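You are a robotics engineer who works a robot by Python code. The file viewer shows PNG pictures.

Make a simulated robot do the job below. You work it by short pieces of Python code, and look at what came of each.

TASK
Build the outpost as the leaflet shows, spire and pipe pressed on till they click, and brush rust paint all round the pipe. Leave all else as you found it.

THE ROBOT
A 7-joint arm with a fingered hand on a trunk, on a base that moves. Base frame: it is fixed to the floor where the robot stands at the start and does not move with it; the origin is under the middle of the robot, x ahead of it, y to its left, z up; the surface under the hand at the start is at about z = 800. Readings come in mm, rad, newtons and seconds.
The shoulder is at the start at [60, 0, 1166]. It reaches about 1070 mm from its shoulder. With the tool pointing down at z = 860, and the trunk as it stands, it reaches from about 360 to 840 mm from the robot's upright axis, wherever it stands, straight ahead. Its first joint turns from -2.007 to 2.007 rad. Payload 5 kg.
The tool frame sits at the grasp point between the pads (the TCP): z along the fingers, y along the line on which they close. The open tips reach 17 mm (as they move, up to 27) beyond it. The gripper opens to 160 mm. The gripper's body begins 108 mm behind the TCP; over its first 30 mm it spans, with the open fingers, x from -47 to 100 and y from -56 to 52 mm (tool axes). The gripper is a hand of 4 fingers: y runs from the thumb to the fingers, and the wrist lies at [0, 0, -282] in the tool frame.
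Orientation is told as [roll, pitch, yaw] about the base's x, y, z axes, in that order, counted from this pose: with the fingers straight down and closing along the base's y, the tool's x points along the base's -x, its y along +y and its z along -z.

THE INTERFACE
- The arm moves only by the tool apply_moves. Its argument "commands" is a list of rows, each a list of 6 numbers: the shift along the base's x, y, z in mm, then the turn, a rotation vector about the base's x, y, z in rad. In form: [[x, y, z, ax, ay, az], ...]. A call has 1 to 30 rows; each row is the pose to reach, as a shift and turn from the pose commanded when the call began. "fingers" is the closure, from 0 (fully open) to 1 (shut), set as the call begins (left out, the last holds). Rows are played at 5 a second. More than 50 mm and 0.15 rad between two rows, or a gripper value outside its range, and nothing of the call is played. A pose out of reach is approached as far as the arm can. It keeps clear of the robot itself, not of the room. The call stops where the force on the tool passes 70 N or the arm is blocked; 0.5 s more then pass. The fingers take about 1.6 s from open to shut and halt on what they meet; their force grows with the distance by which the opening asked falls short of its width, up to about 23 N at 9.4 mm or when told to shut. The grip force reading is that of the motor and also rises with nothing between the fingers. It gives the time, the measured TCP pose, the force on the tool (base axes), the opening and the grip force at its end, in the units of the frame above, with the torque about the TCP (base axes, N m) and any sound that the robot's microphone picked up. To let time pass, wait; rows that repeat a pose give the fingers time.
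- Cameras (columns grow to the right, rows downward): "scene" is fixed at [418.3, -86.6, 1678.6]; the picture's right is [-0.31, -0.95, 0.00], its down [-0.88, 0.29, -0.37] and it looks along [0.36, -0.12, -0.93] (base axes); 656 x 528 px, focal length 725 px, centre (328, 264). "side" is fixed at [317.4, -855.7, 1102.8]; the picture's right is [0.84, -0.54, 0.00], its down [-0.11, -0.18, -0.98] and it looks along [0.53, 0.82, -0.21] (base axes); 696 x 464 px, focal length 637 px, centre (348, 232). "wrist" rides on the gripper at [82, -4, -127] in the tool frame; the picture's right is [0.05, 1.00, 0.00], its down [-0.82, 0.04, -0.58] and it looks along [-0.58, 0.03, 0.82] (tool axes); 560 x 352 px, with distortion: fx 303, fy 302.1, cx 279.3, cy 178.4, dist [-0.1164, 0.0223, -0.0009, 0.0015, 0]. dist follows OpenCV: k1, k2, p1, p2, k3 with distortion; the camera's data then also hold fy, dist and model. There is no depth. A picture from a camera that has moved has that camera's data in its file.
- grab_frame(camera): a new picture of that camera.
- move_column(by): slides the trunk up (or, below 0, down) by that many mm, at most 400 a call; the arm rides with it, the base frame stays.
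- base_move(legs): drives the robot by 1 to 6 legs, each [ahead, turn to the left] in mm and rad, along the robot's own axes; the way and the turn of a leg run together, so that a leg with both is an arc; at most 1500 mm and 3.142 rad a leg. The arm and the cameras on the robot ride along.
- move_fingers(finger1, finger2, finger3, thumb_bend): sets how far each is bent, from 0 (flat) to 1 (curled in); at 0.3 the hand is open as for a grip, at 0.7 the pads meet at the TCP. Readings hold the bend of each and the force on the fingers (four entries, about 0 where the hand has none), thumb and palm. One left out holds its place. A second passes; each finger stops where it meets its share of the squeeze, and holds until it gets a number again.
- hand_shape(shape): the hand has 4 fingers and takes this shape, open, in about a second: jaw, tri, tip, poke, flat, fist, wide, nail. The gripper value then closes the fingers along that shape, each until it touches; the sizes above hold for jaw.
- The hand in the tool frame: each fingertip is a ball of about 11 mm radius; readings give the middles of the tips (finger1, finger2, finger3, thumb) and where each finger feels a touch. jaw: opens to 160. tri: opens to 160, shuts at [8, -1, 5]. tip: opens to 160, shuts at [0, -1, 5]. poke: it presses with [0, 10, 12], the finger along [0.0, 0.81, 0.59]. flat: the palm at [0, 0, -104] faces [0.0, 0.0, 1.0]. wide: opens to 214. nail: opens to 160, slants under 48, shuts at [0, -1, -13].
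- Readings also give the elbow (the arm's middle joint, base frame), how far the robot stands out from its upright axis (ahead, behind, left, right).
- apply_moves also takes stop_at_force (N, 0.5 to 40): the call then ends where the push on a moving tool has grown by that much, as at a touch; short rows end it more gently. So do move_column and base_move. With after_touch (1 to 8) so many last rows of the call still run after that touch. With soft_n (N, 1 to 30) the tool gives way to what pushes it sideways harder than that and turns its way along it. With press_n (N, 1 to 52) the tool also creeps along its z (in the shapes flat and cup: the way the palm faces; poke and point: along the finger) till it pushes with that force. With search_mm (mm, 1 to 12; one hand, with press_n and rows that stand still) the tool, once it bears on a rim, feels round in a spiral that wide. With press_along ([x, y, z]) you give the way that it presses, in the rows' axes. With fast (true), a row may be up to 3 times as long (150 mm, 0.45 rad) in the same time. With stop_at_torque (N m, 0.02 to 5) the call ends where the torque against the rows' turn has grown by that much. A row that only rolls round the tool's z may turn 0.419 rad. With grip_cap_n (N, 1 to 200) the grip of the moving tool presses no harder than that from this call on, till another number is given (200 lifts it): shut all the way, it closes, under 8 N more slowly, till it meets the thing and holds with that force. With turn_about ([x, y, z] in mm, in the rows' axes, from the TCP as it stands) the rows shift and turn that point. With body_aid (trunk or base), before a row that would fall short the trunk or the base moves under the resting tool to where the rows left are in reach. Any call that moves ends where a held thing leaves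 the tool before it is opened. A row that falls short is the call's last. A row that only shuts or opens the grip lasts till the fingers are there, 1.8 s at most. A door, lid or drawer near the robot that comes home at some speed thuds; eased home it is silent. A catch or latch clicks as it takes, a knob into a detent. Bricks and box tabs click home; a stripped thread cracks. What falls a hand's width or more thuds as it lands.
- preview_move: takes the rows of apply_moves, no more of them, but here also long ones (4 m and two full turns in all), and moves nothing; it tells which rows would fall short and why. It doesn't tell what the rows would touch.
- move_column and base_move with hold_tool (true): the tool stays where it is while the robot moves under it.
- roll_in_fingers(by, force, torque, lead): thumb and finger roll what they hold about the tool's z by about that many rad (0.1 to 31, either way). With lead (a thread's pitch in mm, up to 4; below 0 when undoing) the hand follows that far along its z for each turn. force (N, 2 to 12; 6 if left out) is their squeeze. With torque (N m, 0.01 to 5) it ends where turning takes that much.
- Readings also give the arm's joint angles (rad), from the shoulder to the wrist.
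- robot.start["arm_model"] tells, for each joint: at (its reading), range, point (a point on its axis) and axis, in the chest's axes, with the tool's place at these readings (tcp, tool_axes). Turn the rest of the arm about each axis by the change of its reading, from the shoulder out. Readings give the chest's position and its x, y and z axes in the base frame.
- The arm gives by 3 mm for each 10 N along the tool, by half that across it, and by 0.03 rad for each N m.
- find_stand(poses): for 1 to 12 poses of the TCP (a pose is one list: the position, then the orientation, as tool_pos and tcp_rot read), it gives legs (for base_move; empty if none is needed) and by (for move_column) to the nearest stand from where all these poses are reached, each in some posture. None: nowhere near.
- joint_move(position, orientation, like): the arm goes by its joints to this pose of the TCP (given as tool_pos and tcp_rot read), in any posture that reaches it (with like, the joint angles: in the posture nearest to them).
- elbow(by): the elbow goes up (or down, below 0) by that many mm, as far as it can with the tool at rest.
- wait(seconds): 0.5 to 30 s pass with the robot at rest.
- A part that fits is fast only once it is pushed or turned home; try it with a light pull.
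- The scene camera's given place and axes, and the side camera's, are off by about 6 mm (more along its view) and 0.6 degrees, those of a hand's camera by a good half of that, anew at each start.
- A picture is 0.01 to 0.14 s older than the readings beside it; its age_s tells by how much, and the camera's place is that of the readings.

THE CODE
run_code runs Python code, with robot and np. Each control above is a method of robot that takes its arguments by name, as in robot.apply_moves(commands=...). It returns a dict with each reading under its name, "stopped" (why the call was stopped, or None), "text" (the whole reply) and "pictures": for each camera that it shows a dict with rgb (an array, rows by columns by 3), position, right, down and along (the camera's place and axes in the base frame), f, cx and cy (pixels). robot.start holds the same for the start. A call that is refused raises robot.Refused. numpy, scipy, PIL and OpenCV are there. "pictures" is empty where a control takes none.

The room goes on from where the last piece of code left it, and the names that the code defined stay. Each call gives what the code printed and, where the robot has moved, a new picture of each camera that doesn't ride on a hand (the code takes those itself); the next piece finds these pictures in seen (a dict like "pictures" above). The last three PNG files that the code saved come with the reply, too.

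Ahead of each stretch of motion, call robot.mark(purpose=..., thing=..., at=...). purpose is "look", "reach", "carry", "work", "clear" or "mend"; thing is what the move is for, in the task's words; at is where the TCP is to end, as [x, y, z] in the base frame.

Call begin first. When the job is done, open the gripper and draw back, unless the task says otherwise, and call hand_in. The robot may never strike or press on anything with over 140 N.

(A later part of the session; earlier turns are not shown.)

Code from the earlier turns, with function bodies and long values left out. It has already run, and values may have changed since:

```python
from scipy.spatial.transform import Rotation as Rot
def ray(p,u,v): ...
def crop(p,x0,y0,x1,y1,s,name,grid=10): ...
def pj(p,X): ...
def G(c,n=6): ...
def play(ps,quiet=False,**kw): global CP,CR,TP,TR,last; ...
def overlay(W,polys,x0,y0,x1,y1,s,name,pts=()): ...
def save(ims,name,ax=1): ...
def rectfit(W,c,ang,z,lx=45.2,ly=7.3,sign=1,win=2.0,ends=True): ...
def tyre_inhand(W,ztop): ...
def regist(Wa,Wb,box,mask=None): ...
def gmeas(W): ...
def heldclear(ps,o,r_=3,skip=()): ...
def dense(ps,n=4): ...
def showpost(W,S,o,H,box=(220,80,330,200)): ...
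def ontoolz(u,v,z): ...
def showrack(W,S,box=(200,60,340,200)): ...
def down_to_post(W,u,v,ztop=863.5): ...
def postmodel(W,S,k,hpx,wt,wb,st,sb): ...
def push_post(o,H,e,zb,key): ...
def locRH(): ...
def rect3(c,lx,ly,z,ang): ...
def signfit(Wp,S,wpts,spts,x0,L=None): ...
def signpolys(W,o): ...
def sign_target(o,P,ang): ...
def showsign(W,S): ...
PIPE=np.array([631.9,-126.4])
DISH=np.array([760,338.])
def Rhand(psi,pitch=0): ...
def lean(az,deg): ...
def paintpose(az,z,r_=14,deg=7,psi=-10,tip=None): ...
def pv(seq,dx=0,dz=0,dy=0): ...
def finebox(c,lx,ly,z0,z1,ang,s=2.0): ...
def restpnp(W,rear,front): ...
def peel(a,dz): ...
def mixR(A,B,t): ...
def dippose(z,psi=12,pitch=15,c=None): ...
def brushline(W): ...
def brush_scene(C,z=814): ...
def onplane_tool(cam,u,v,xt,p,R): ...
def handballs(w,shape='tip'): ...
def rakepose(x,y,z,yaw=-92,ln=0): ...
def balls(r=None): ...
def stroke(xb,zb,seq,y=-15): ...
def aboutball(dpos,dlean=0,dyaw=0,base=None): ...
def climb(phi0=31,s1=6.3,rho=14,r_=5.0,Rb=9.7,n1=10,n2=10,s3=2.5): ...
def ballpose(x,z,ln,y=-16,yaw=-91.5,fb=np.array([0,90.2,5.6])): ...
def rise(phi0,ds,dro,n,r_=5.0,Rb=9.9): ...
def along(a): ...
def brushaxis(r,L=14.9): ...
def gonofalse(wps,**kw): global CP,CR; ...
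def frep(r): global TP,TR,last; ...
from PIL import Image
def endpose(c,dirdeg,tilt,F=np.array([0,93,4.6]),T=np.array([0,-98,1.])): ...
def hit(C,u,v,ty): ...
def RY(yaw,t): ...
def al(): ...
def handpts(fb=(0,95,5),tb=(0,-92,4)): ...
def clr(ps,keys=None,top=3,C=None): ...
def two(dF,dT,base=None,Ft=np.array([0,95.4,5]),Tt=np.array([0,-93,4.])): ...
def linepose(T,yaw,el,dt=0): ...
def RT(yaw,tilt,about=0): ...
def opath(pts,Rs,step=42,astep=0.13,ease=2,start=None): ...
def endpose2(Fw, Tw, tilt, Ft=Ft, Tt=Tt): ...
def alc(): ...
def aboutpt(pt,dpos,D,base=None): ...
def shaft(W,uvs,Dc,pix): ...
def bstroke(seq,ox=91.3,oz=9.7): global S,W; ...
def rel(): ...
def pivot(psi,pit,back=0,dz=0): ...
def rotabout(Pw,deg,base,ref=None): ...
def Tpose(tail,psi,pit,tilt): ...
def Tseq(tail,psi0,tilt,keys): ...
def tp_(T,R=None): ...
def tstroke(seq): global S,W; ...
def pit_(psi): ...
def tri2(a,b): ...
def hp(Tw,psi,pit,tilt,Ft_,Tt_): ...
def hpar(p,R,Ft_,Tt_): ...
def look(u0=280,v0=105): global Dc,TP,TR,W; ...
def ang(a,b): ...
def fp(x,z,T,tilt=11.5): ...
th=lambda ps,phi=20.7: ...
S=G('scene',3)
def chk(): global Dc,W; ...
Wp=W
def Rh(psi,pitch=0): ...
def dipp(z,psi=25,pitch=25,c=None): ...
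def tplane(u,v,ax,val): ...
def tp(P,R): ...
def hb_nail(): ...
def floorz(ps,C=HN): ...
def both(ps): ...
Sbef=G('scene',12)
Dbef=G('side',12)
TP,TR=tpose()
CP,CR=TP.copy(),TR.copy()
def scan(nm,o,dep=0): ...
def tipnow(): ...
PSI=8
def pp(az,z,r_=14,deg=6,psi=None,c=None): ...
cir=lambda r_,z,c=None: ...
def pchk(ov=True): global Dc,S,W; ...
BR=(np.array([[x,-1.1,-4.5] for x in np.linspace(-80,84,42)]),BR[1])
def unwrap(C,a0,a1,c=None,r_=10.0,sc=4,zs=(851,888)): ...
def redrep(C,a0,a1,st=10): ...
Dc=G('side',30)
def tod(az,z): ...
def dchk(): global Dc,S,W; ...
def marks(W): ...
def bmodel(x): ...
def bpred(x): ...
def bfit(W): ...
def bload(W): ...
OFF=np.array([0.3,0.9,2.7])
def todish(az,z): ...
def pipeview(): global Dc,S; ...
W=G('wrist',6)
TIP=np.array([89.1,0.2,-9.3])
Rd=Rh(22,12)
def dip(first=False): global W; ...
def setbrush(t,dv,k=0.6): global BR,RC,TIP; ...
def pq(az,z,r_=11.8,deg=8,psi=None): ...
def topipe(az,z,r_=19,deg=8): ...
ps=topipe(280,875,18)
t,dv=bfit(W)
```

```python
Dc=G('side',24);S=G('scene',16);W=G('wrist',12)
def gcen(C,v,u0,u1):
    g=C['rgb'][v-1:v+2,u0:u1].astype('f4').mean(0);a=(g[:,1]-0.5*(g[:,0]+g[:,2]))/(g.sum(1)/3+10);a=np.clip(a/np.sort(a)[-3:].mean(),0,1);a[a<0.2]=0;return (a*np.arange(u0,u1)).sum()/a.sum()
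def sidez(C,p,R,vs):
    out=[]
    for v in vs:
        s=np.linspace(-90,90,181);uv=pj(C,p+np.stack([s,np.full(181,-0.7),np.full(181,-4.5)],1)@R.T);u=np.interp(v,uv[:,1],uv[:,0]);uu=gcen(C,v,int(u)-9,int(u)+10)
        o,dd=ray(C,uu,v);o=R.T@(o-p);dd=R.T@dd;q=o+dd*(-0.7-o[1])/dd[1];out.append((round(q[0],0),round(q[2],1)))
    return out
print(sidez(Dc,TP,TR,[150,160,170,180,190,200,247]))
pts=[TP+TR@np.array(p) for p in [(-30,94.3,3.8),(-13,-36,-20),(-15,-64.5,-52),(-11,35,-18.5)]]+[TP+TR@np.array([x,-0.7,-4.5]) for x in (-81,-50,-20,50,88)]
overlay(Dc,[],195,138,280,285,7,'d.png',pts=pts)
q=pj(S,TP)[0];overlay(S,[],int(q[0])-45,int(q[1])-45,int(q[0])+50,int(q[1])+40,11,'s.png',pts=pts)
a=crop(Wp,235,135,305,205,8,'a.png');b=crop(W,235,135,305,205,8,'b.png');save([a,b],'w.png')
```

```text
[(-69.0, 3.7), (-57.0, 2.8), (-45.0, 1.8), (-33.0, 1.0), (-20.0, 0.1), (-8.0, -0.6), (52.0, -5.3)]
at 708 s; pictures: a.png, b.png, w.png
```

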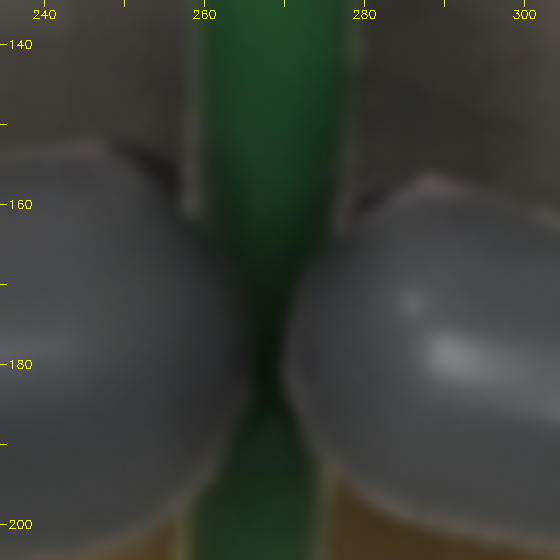

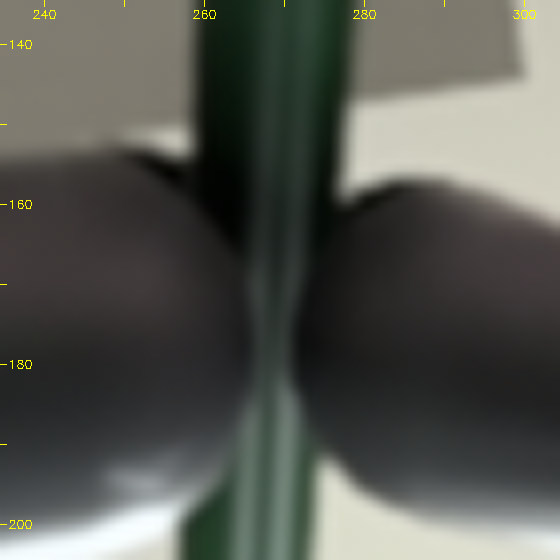

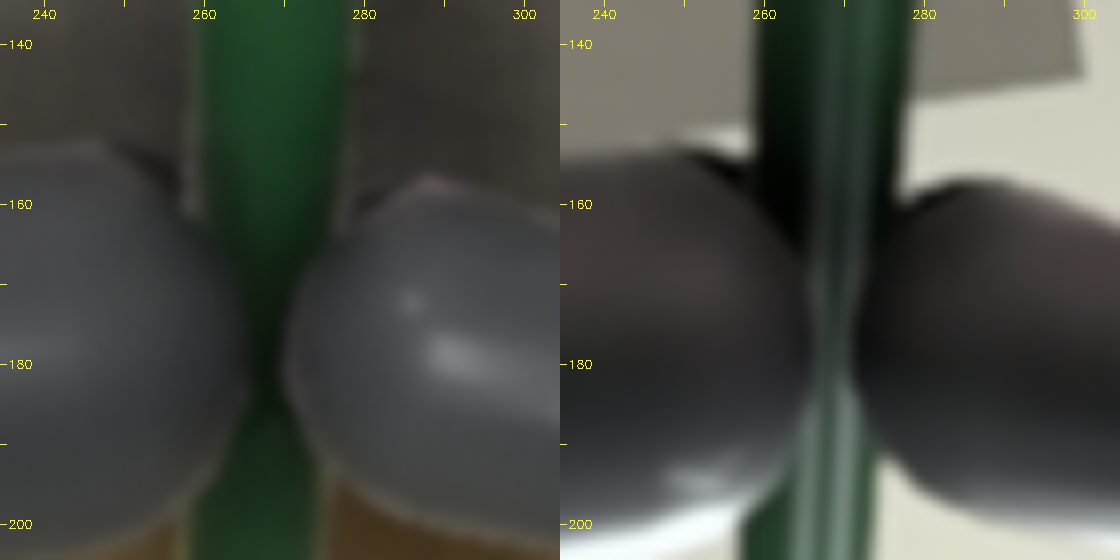

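View d.png

```text
The path d.png is not an absolute path, it should start with `/`. Maybe you meant /d.png?
```

```python
overlay(Dc,[],195,138,280,285,7,'d.png',pts=pts)
q=pj(S,TP)[0];overlay(S,[],int(q[0])-45,int(q[1])-45,int(q[0])+50,int(q[1])+40,11,'s.png',pts=pts)
Image.fromarray(W['rgb'].astype('u1')).resize((1120,704),Image.LANCZOS).save('w.png')
```

```text
at 708 s; pictures: d.png, s.png, w.png
```

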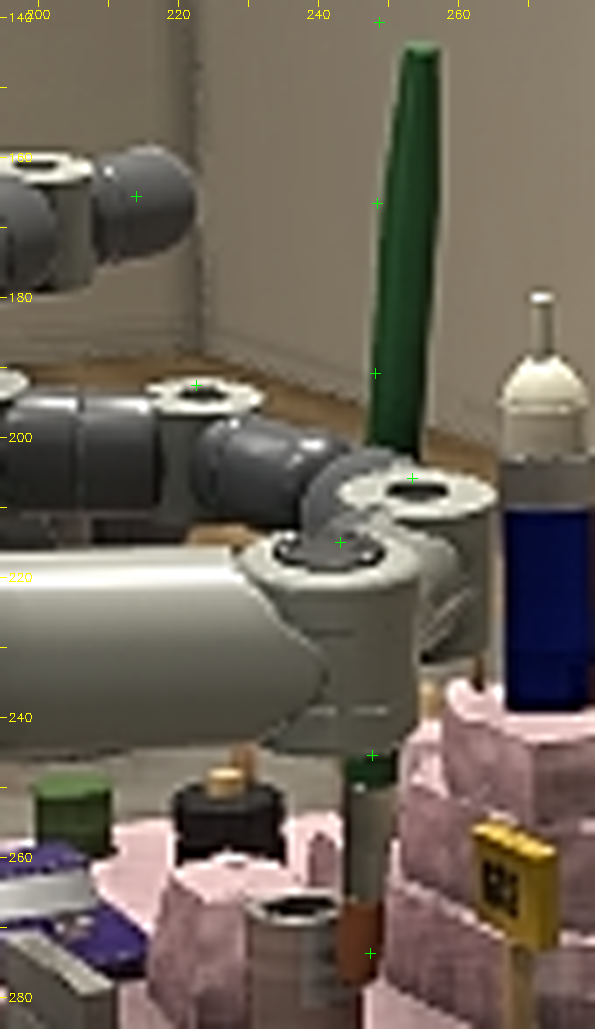

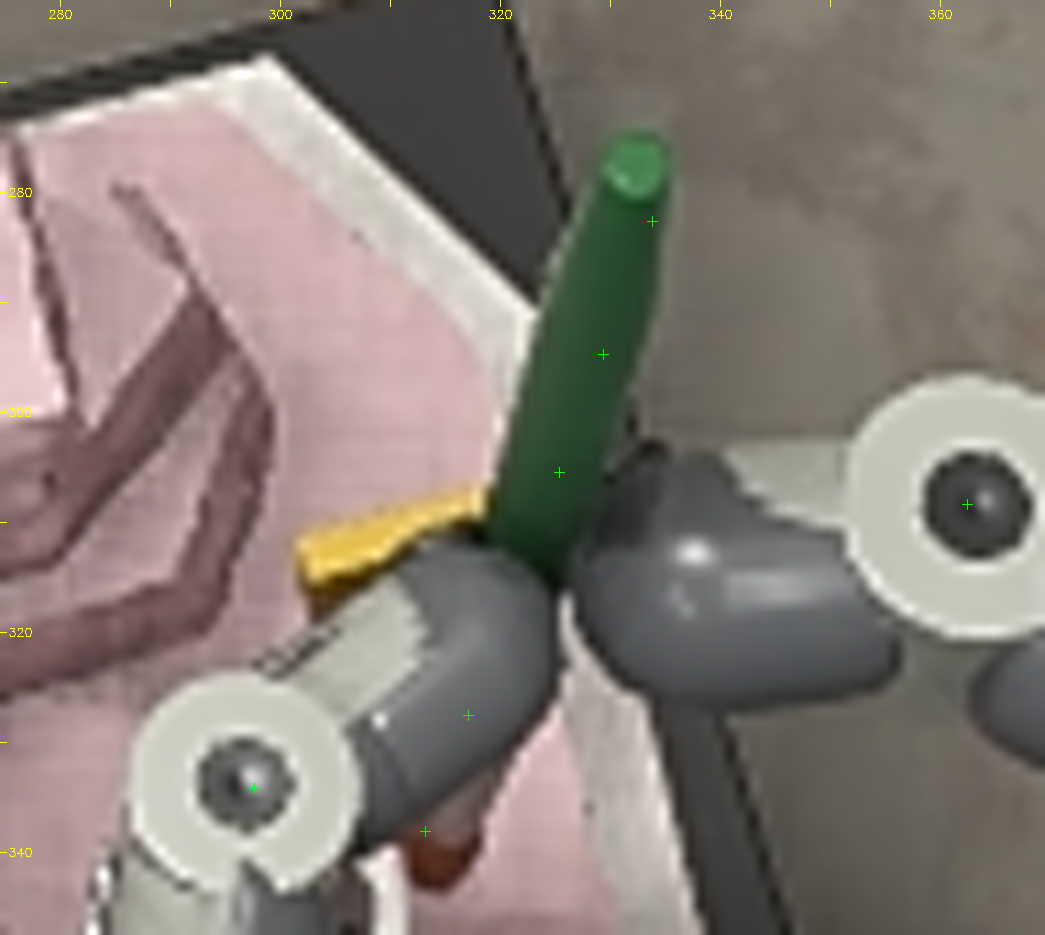

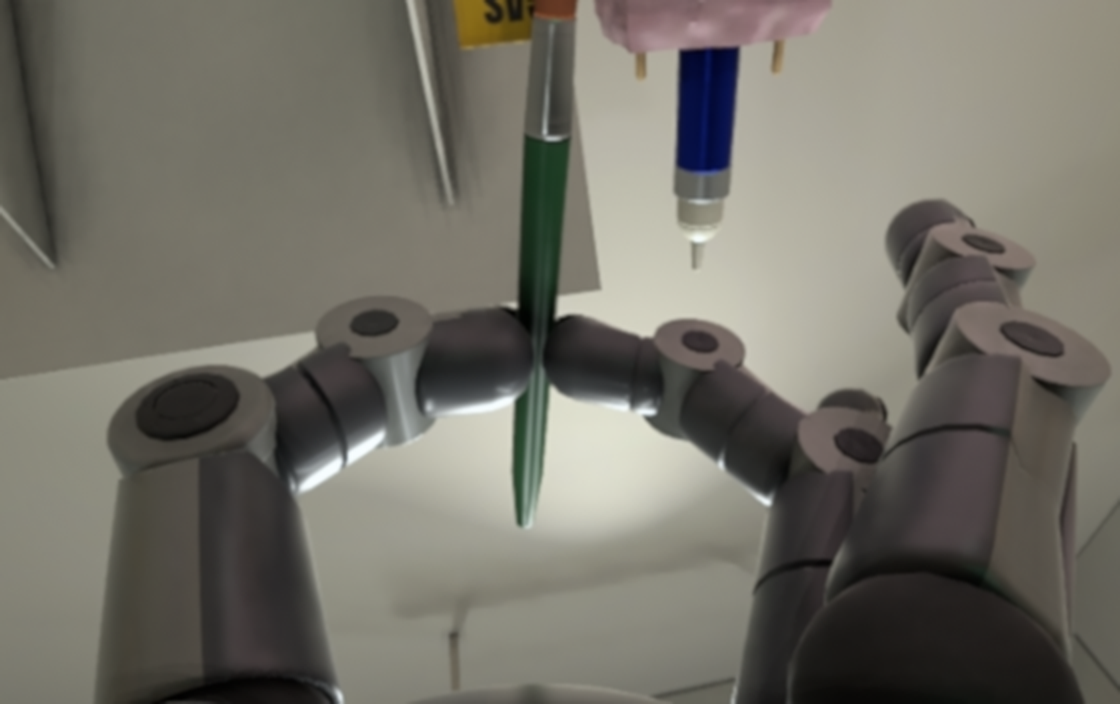

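```python
print(tri2(ray(Dc,245.7,277.4),ray(S,314.3,340.2)))
print('pipe top',tri2(ray(Dbef,237.6,267.0),ray(Sbef,302.3,345.6)),pj(S,[*PIPE,886.3]),pj(Dc,[*PIPE,886.3]))
print('cmd tip',(CP+CR@TIP).round(1),'TP tip',tipnow())
a=crop(Dc,225,258,258,298,20,'a.png');b=crop(S,290,328,325,368,20,'b.png');save([a,b],'d.png')
```

```text
(array([ 635.8, -141.6,  875.7]), array([ 636.8, -141.9,  876. ]))
pipe top (array([ 631.9, -126.7,  886.5]), array([ 632. , -126.7,  886.5])) [[302.1 345.8]] [[237.5 267.1]]
cmd tip [ 635.  -141.3  877.7] TP tip [ 632.9 -140.7  879.2]
at 708 s; pictures: a.png, b.png, d.png
```

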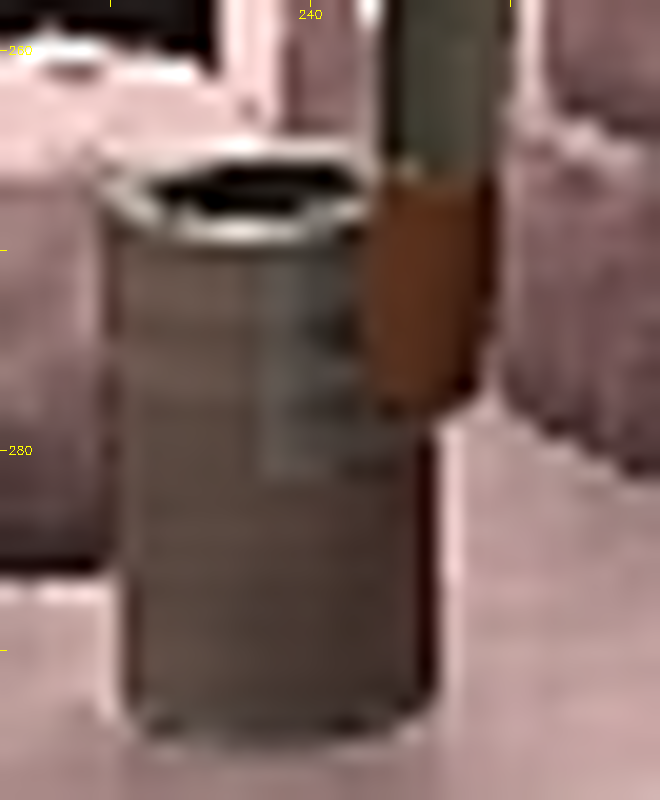

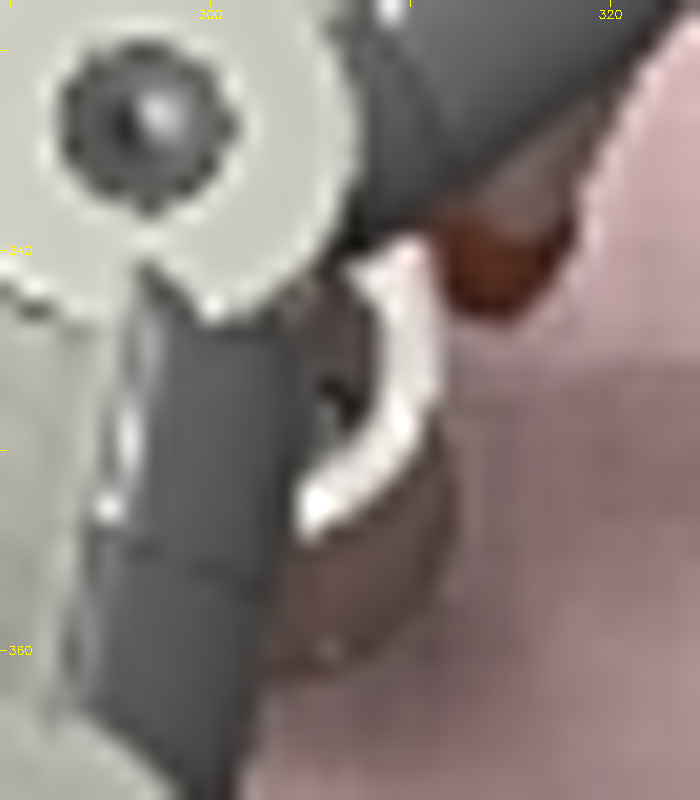

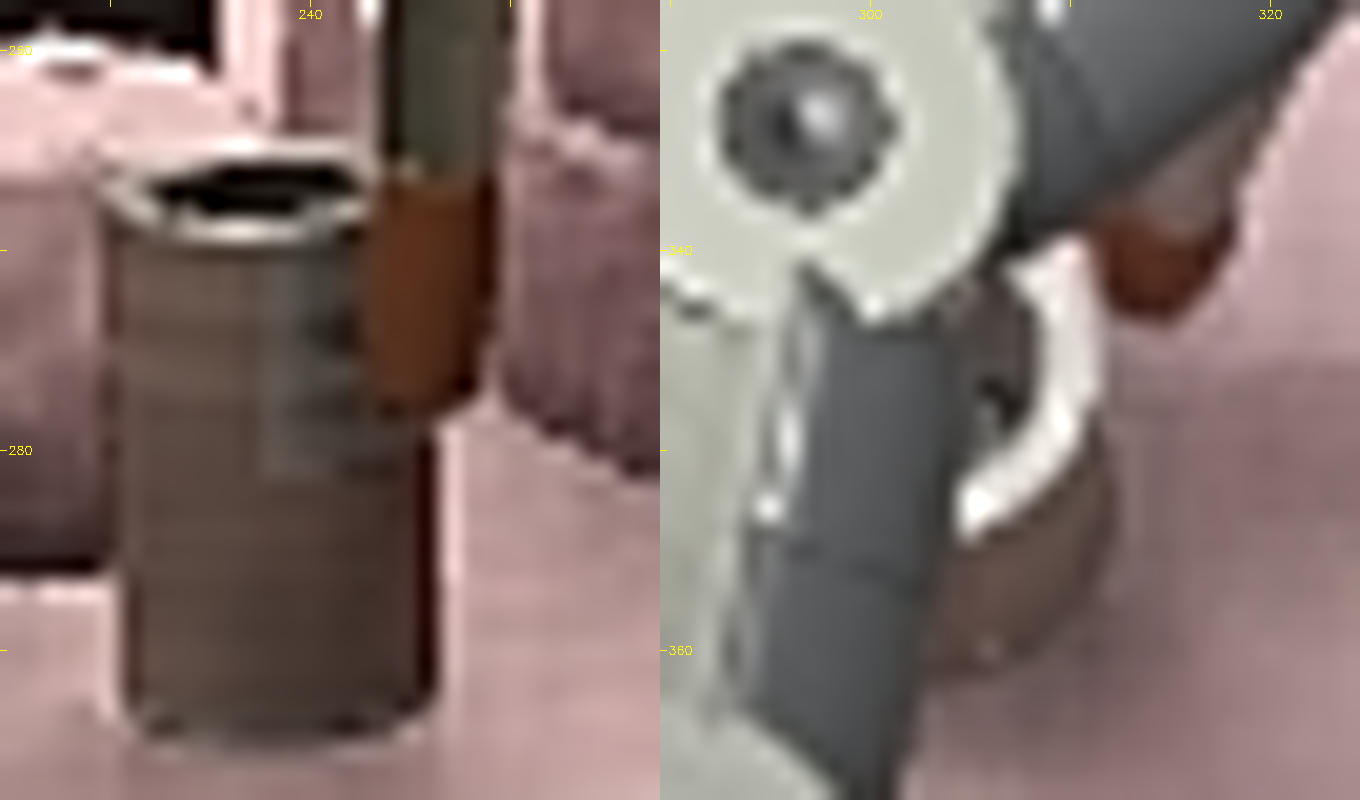

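```python
robot.mark(purpose='work',thing='pipe',at=[float(x) for x in CP+[-1.5,3.4,0]])
p0=CP.copy();r=play([(p0+[-0.7,1.8,0],CR),(p0+[-1.4,3.4,0],CR),(p0+[-1.4,3.4,0],CR)]);print(tipnow())
def q():
    global W,Dc,S
    W=G('wrist',6);Dc=G('side',12);S=G('scene',8);bload(W);bfit(W);redrep(Dc,-135,-75)
    a=crop(Dc,225,258,258,298,16,'a.png');b=crop(S,290,328,325,368,16,'b.png');save([a,b],'d.png')
q()
```

```text
t 708.8 true [ 640.9 -148.   966.6] err [-1.2  0.7  0.5] [-0.  2. -1.] F [-0.4, -0.7, 0.5] w 0.8 grip 7.5 ff [0.1, 6.0, 0.1, 0.1, 7.2, 0.1] 
   >> touch: [-, [-2.6, 2.7, -2.3], -, [3.5, -6.8, -3.7]]
[ 632.2 -137.1  878.2]
bristle [100.  57.  37.] R/G 1.765 u 275
marks [271.4 264.2  70.3 262.5] slide 1.4 tip [ 89.2  -0.6 -10.7]
az  [-135, -125, -115, -105, -95, -85, -75]
up  [1.23, 1.23, 1.16, 1.11, 1.17, 1.39, 1.62]
low [1.24, 1.25, 1.26, 1.27, 1.3, 1.32, 1.35]
at 709 s; pictures: scene, side, a.png, b.png, d.png
```

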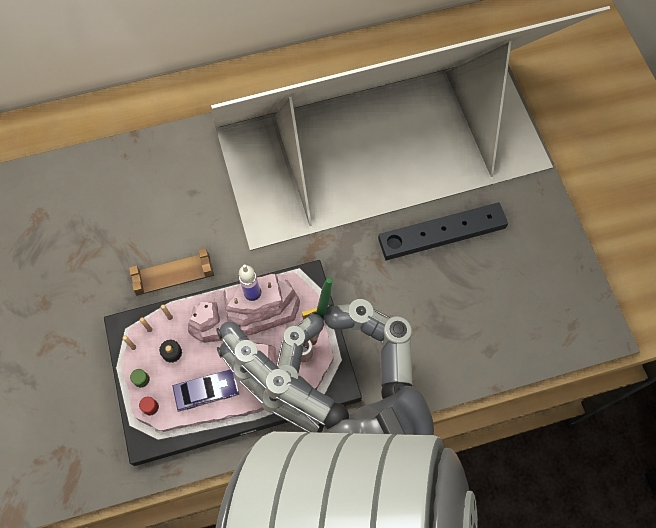

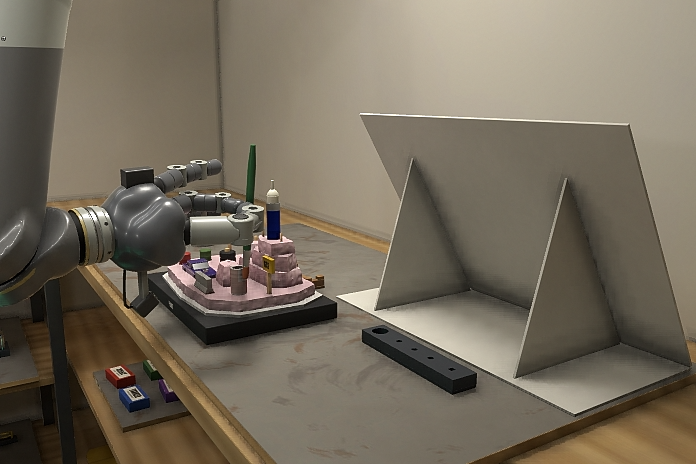

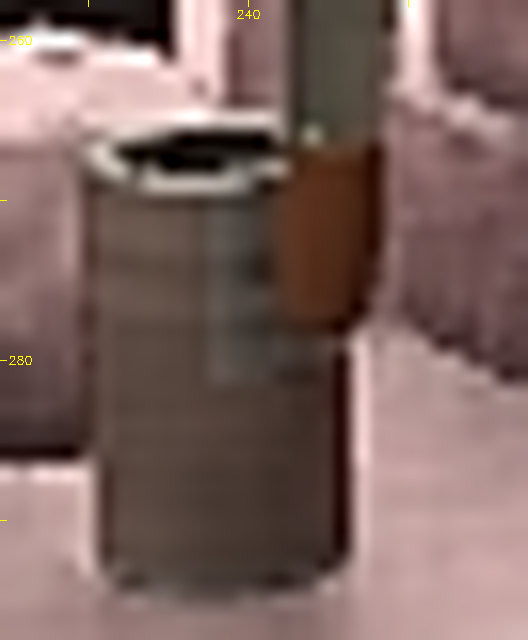

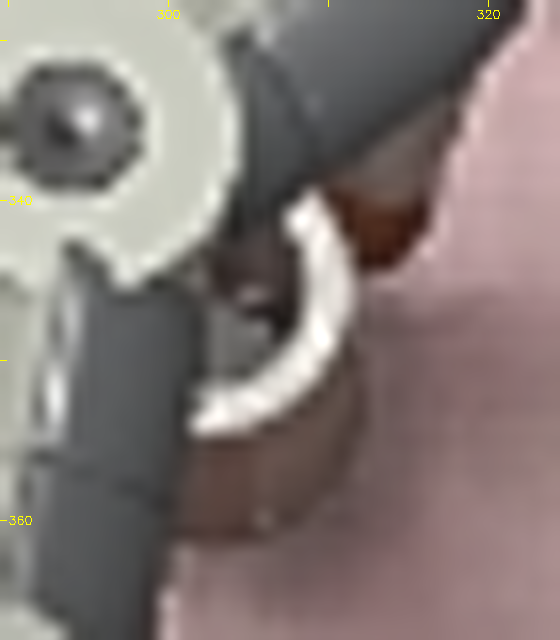

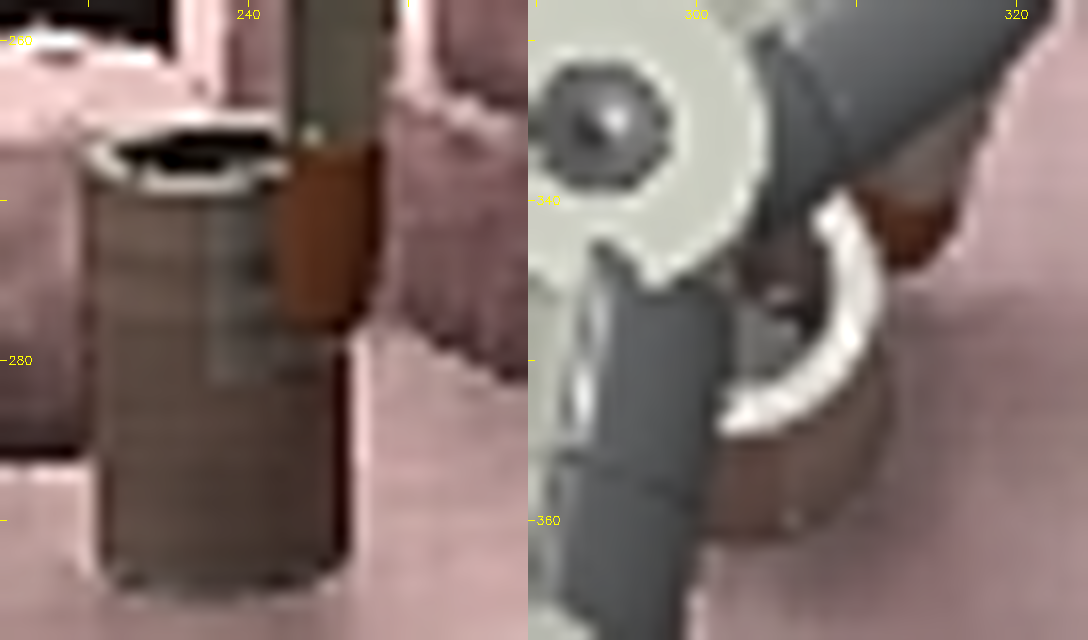

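```python
p0=CP.copy();r=play([(p0+[0,-0.1,2],CR),(p0+[0,-0.2,4],CR),(p0+[0,-0.2,4],CR)]);print(tipnow());q()
```

```text
t 709.4 true [ 640.8 -149.6  971.6] err [-1.3 -0.7  1.5] [3. 1. 0.] F [-1.2, -0.7, -0.9] w 0.8 grip 8.0 ff [0.0, 5.9, 0.0, 0.0, 7.0, 0.0] 
   >> touch: [-, [-3.4, 3.2, -2.4], -, [2.8, -7.5, -3.3]]
[ 632.3 -138.5  883.3]
bristle [98. 55. 35.] R/G 1.777 u 275
marks [271.6 264.1  70.4 262.5] slide 1.36 tip [ 89.1  -0.4 -10.7]
az  [-135, -125, -115, -105, -95, -85, -75]
up  [1.24, 1.24, 1.23, 1.23, 1.25, 1.35, 1.45]
low [1.24, 1.25, 1.26, 1.27, 1.3, 1.32, 1.34]
at 709 s; pictures: scene, side, a.png, b.png, d.png
```

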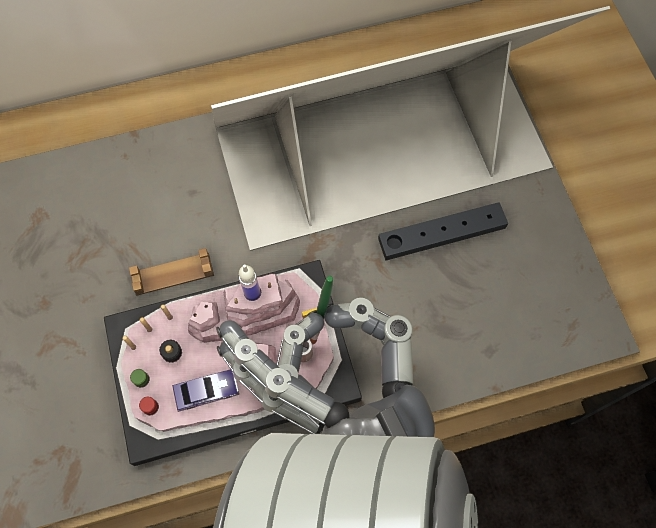

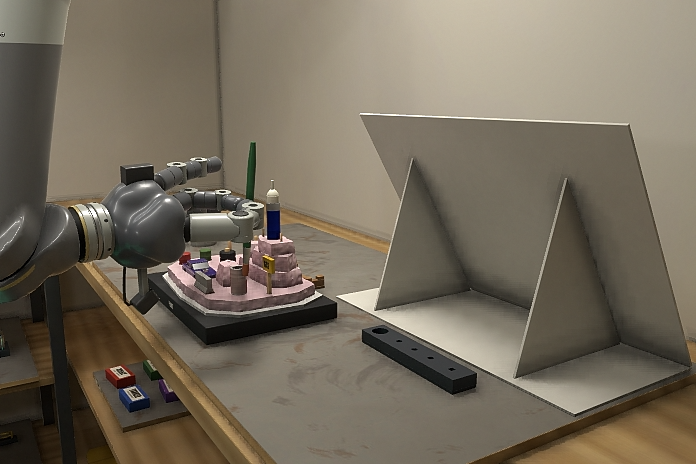

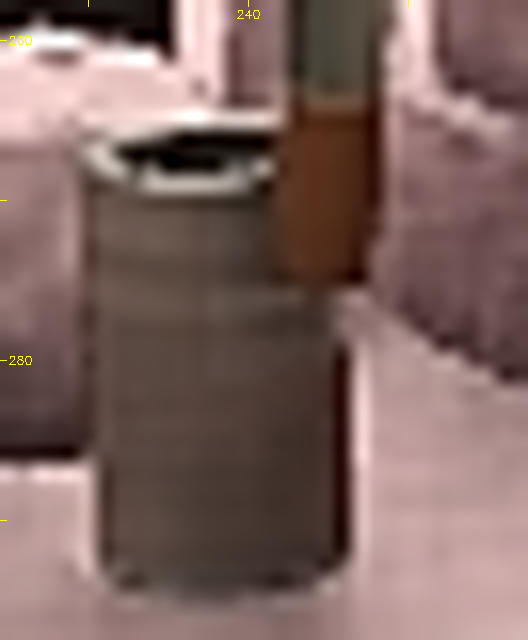

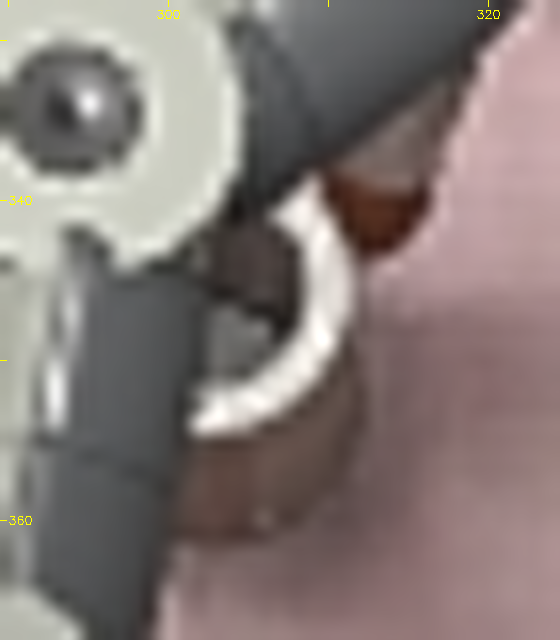

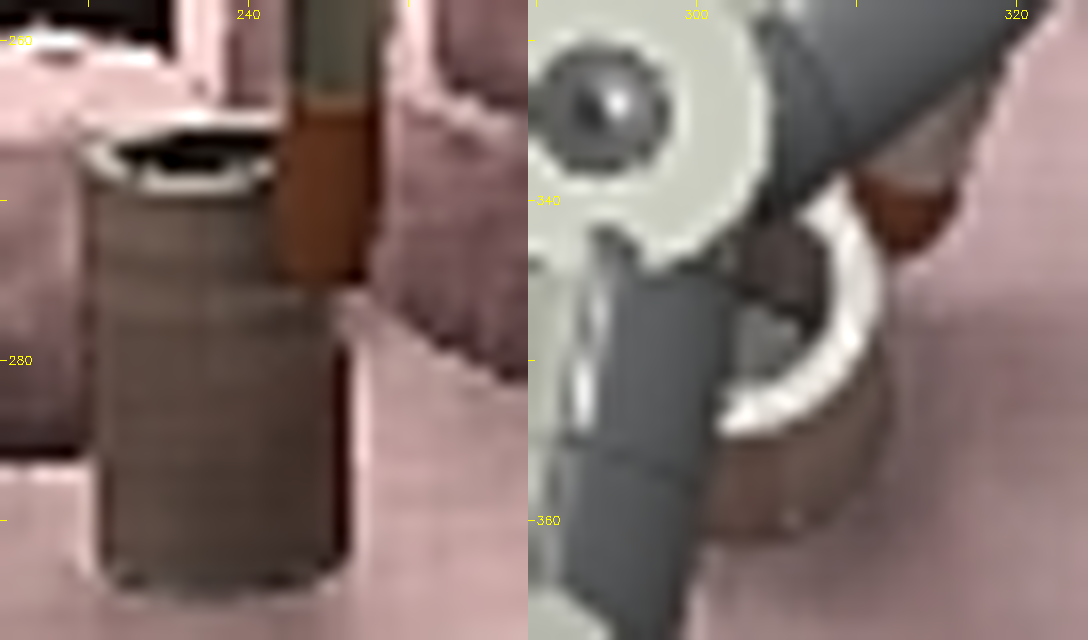

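```python
p0=CP.copy();r=play([(p0+[0,0.1,-2.7],CR),(p0+[0,0.1,-5.4],CR),(p0+[0,0.1,-8],CR),(p0+[0,0.1,-8],CR)]);print(tipnow());q()
```

```text
t 710.3 true [ 640.2 -149.1  962.7] err [-1.8 -0.3  0.6] [ 1. -1. -1.] F [0.2, -0.1, 0.2] w 0.8 grip 8.3 ff [0.1, 6.1, 0.0, 0.0, 6.9, 0.0] 
   >> touch: [-, [-2.1, 2.7, -2.4], -, [2.0, -6.9, -3.7]]
[ 631.8 -138.1  874.3]
bristle [93. 60. 40.] R/G 1.539 u 276
marks [271.8 263.7  70.4 262.8] slide 1.31 tip [ 89.1  -0.2 -10.5]
az  [-135, -125, -115, -105, -95, -85, -75]
up  [1.23, 1.25, 1.29, 1.34, 1.52, 1.46, 1.51]
low [1.23, 1.25, 1.32, 1.35, 1.36, 1.41, 1.43]
at 710 s; pictures: scene, side, a.png, b.png, d.png
```

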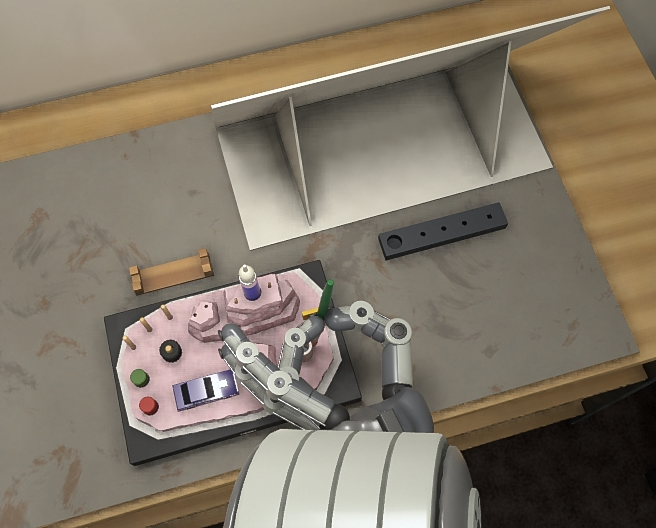

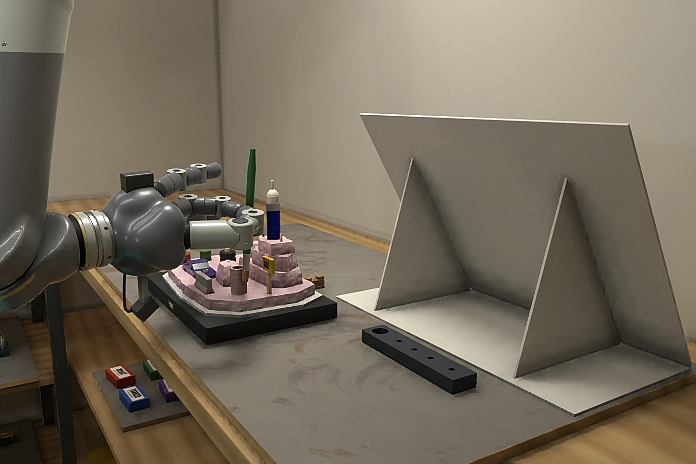

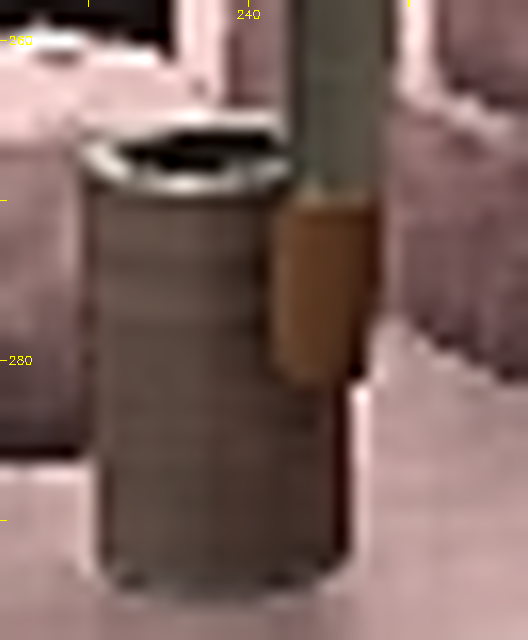

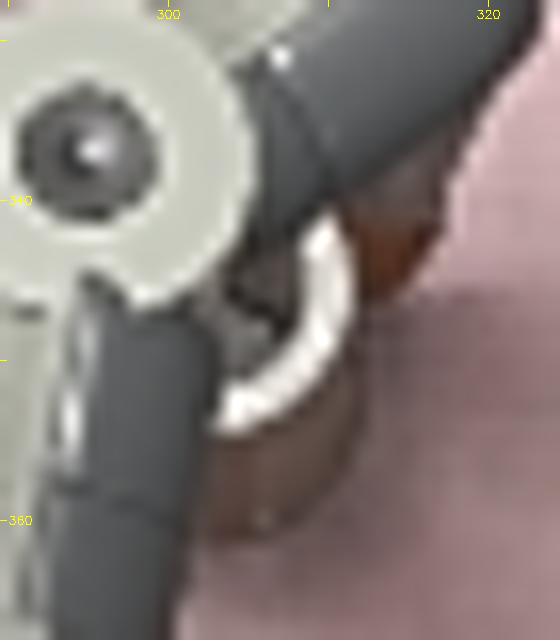

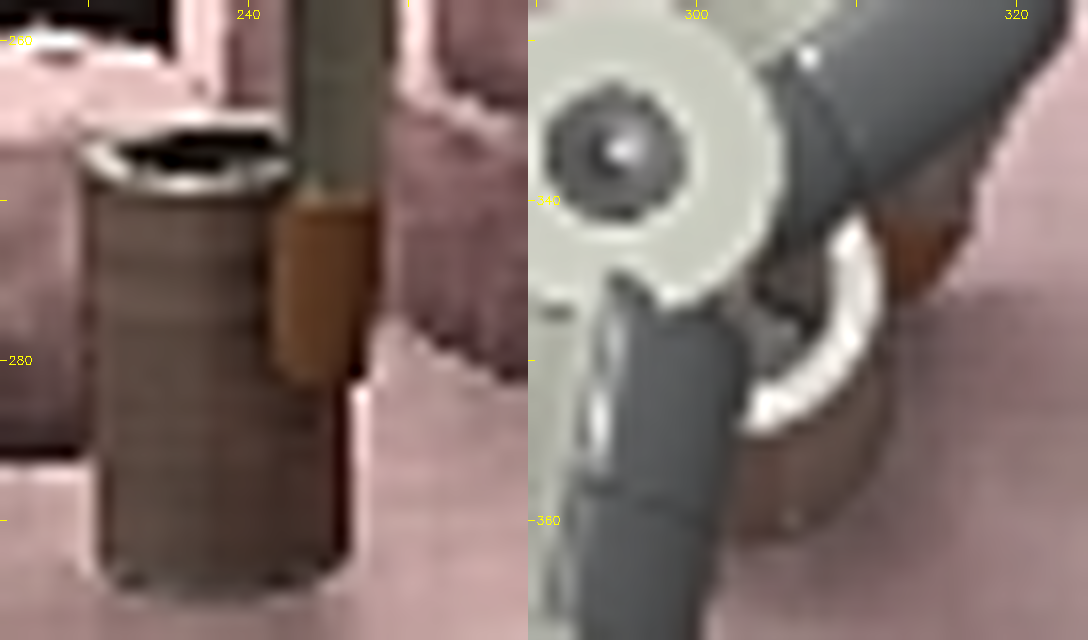

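```python
p0=CP.copy();r=play([(p0+[0,0.1,2],CR),(p0+[0,0.2,4],CR),(p0+[0,0.2,4],CR)]);print(tipnow());q()
```

```text
t 711.2 true [ 640.7 -147.3  964.6] err [-1.4  1.2 -1.5] [-2.  1. -1.] F [-0.3, 0.1, -0.7] w 0.8 grip 7.6 ff [0.0, 5.9, 0.0, 0.0, 7.4, 0.0] 
   >> touch: [-, [-6.2, 2.7, -1.8], -, [3.8, -6.5, -3.4]]
[ 632.1 -136.7  876.2]
bristle [105.  71.  46.] R/G 1.486 u 275
marks [271.1 264.4  70.  263.4] slide 1.36 tip [89.2 -0.8 -9.9]
az  [-135, -125, -115, -105, -95, -85, -75]
up  [1.23, 1.28, 1.68, 2.14, 2.51, 1.83, 1.49]
low [1.23, 1.25, 1.32, 1.33, 1.36, 1.4, 1.42]
at 711 s; pictures: scene, side, a.png, b.png, d.png
```

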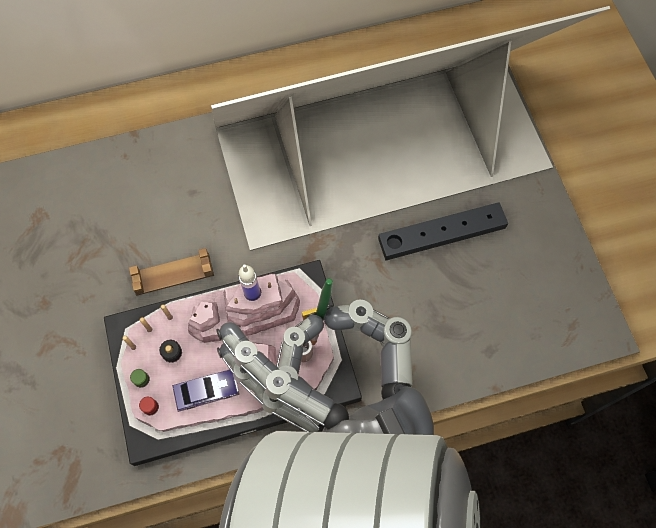

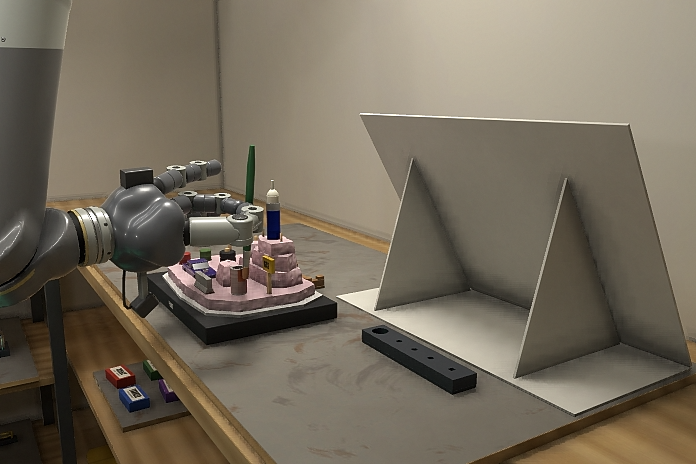

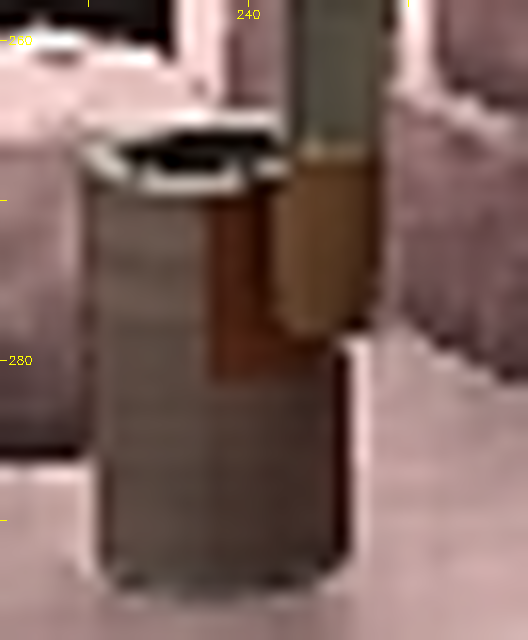

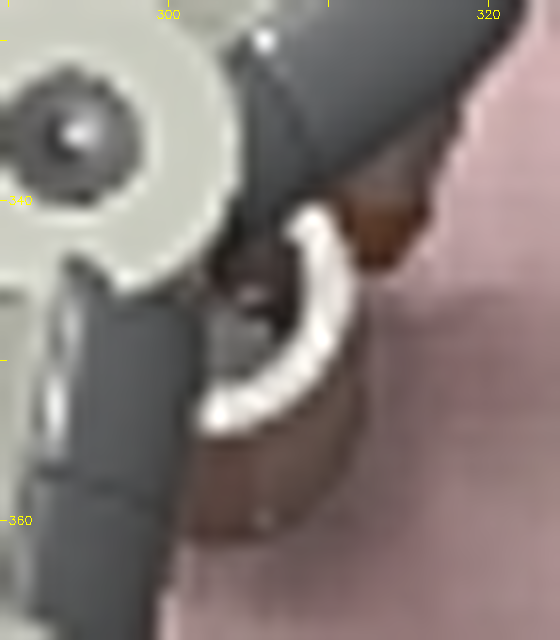

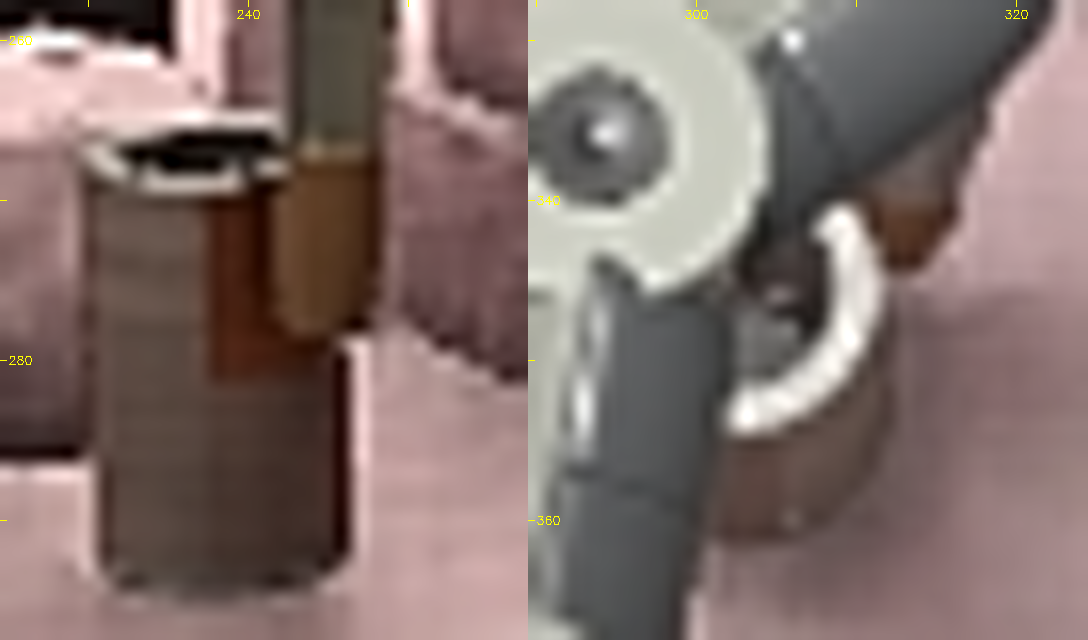

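```python
p0=CP.copy();r=play([(p0+[0,-0.4,-2.5],CR),(p0+[0,-0.4,-5],CR),(p0+[0,-0.4,-7],CR),(p0+[0,-0.4,-7],CR)]);print(tipnow());q()
```

```text
t 712.3 true [ 641.5 -149.8  958.5] err [-0.6 -0.8 -0.6] [1. 1. 0.] F [0.4, 0.0, -0.9] w 0.8 grip 7.7 ff [0.1, 5.7, 0.1, 0.1, 6.6, 0.1] 
   >> touch: [-, [-5.2, 2.7, -2.8], -, [-0.1, -7.0, -2.8]]
[ 632.9 -138.9  870.1]
bristle [93. 63. 42.] R/G 1.481 u 277
marks [272.2 263.5  69.9 262.9] slide 1.49 tip [ 89.3   0.1 -10.2]
az  [-135, -125, -115, -105, -95, -85, -75]
up  [1.25, 1.29, 1.72, 2.06, 2.56, 2.6, 1.49]
low [1.24, 1.31, 1.79, 2.21, 2.33, 2.38, 2.53]
at 712 s; pictures: scene, side, a.png, b.png, d.png
```

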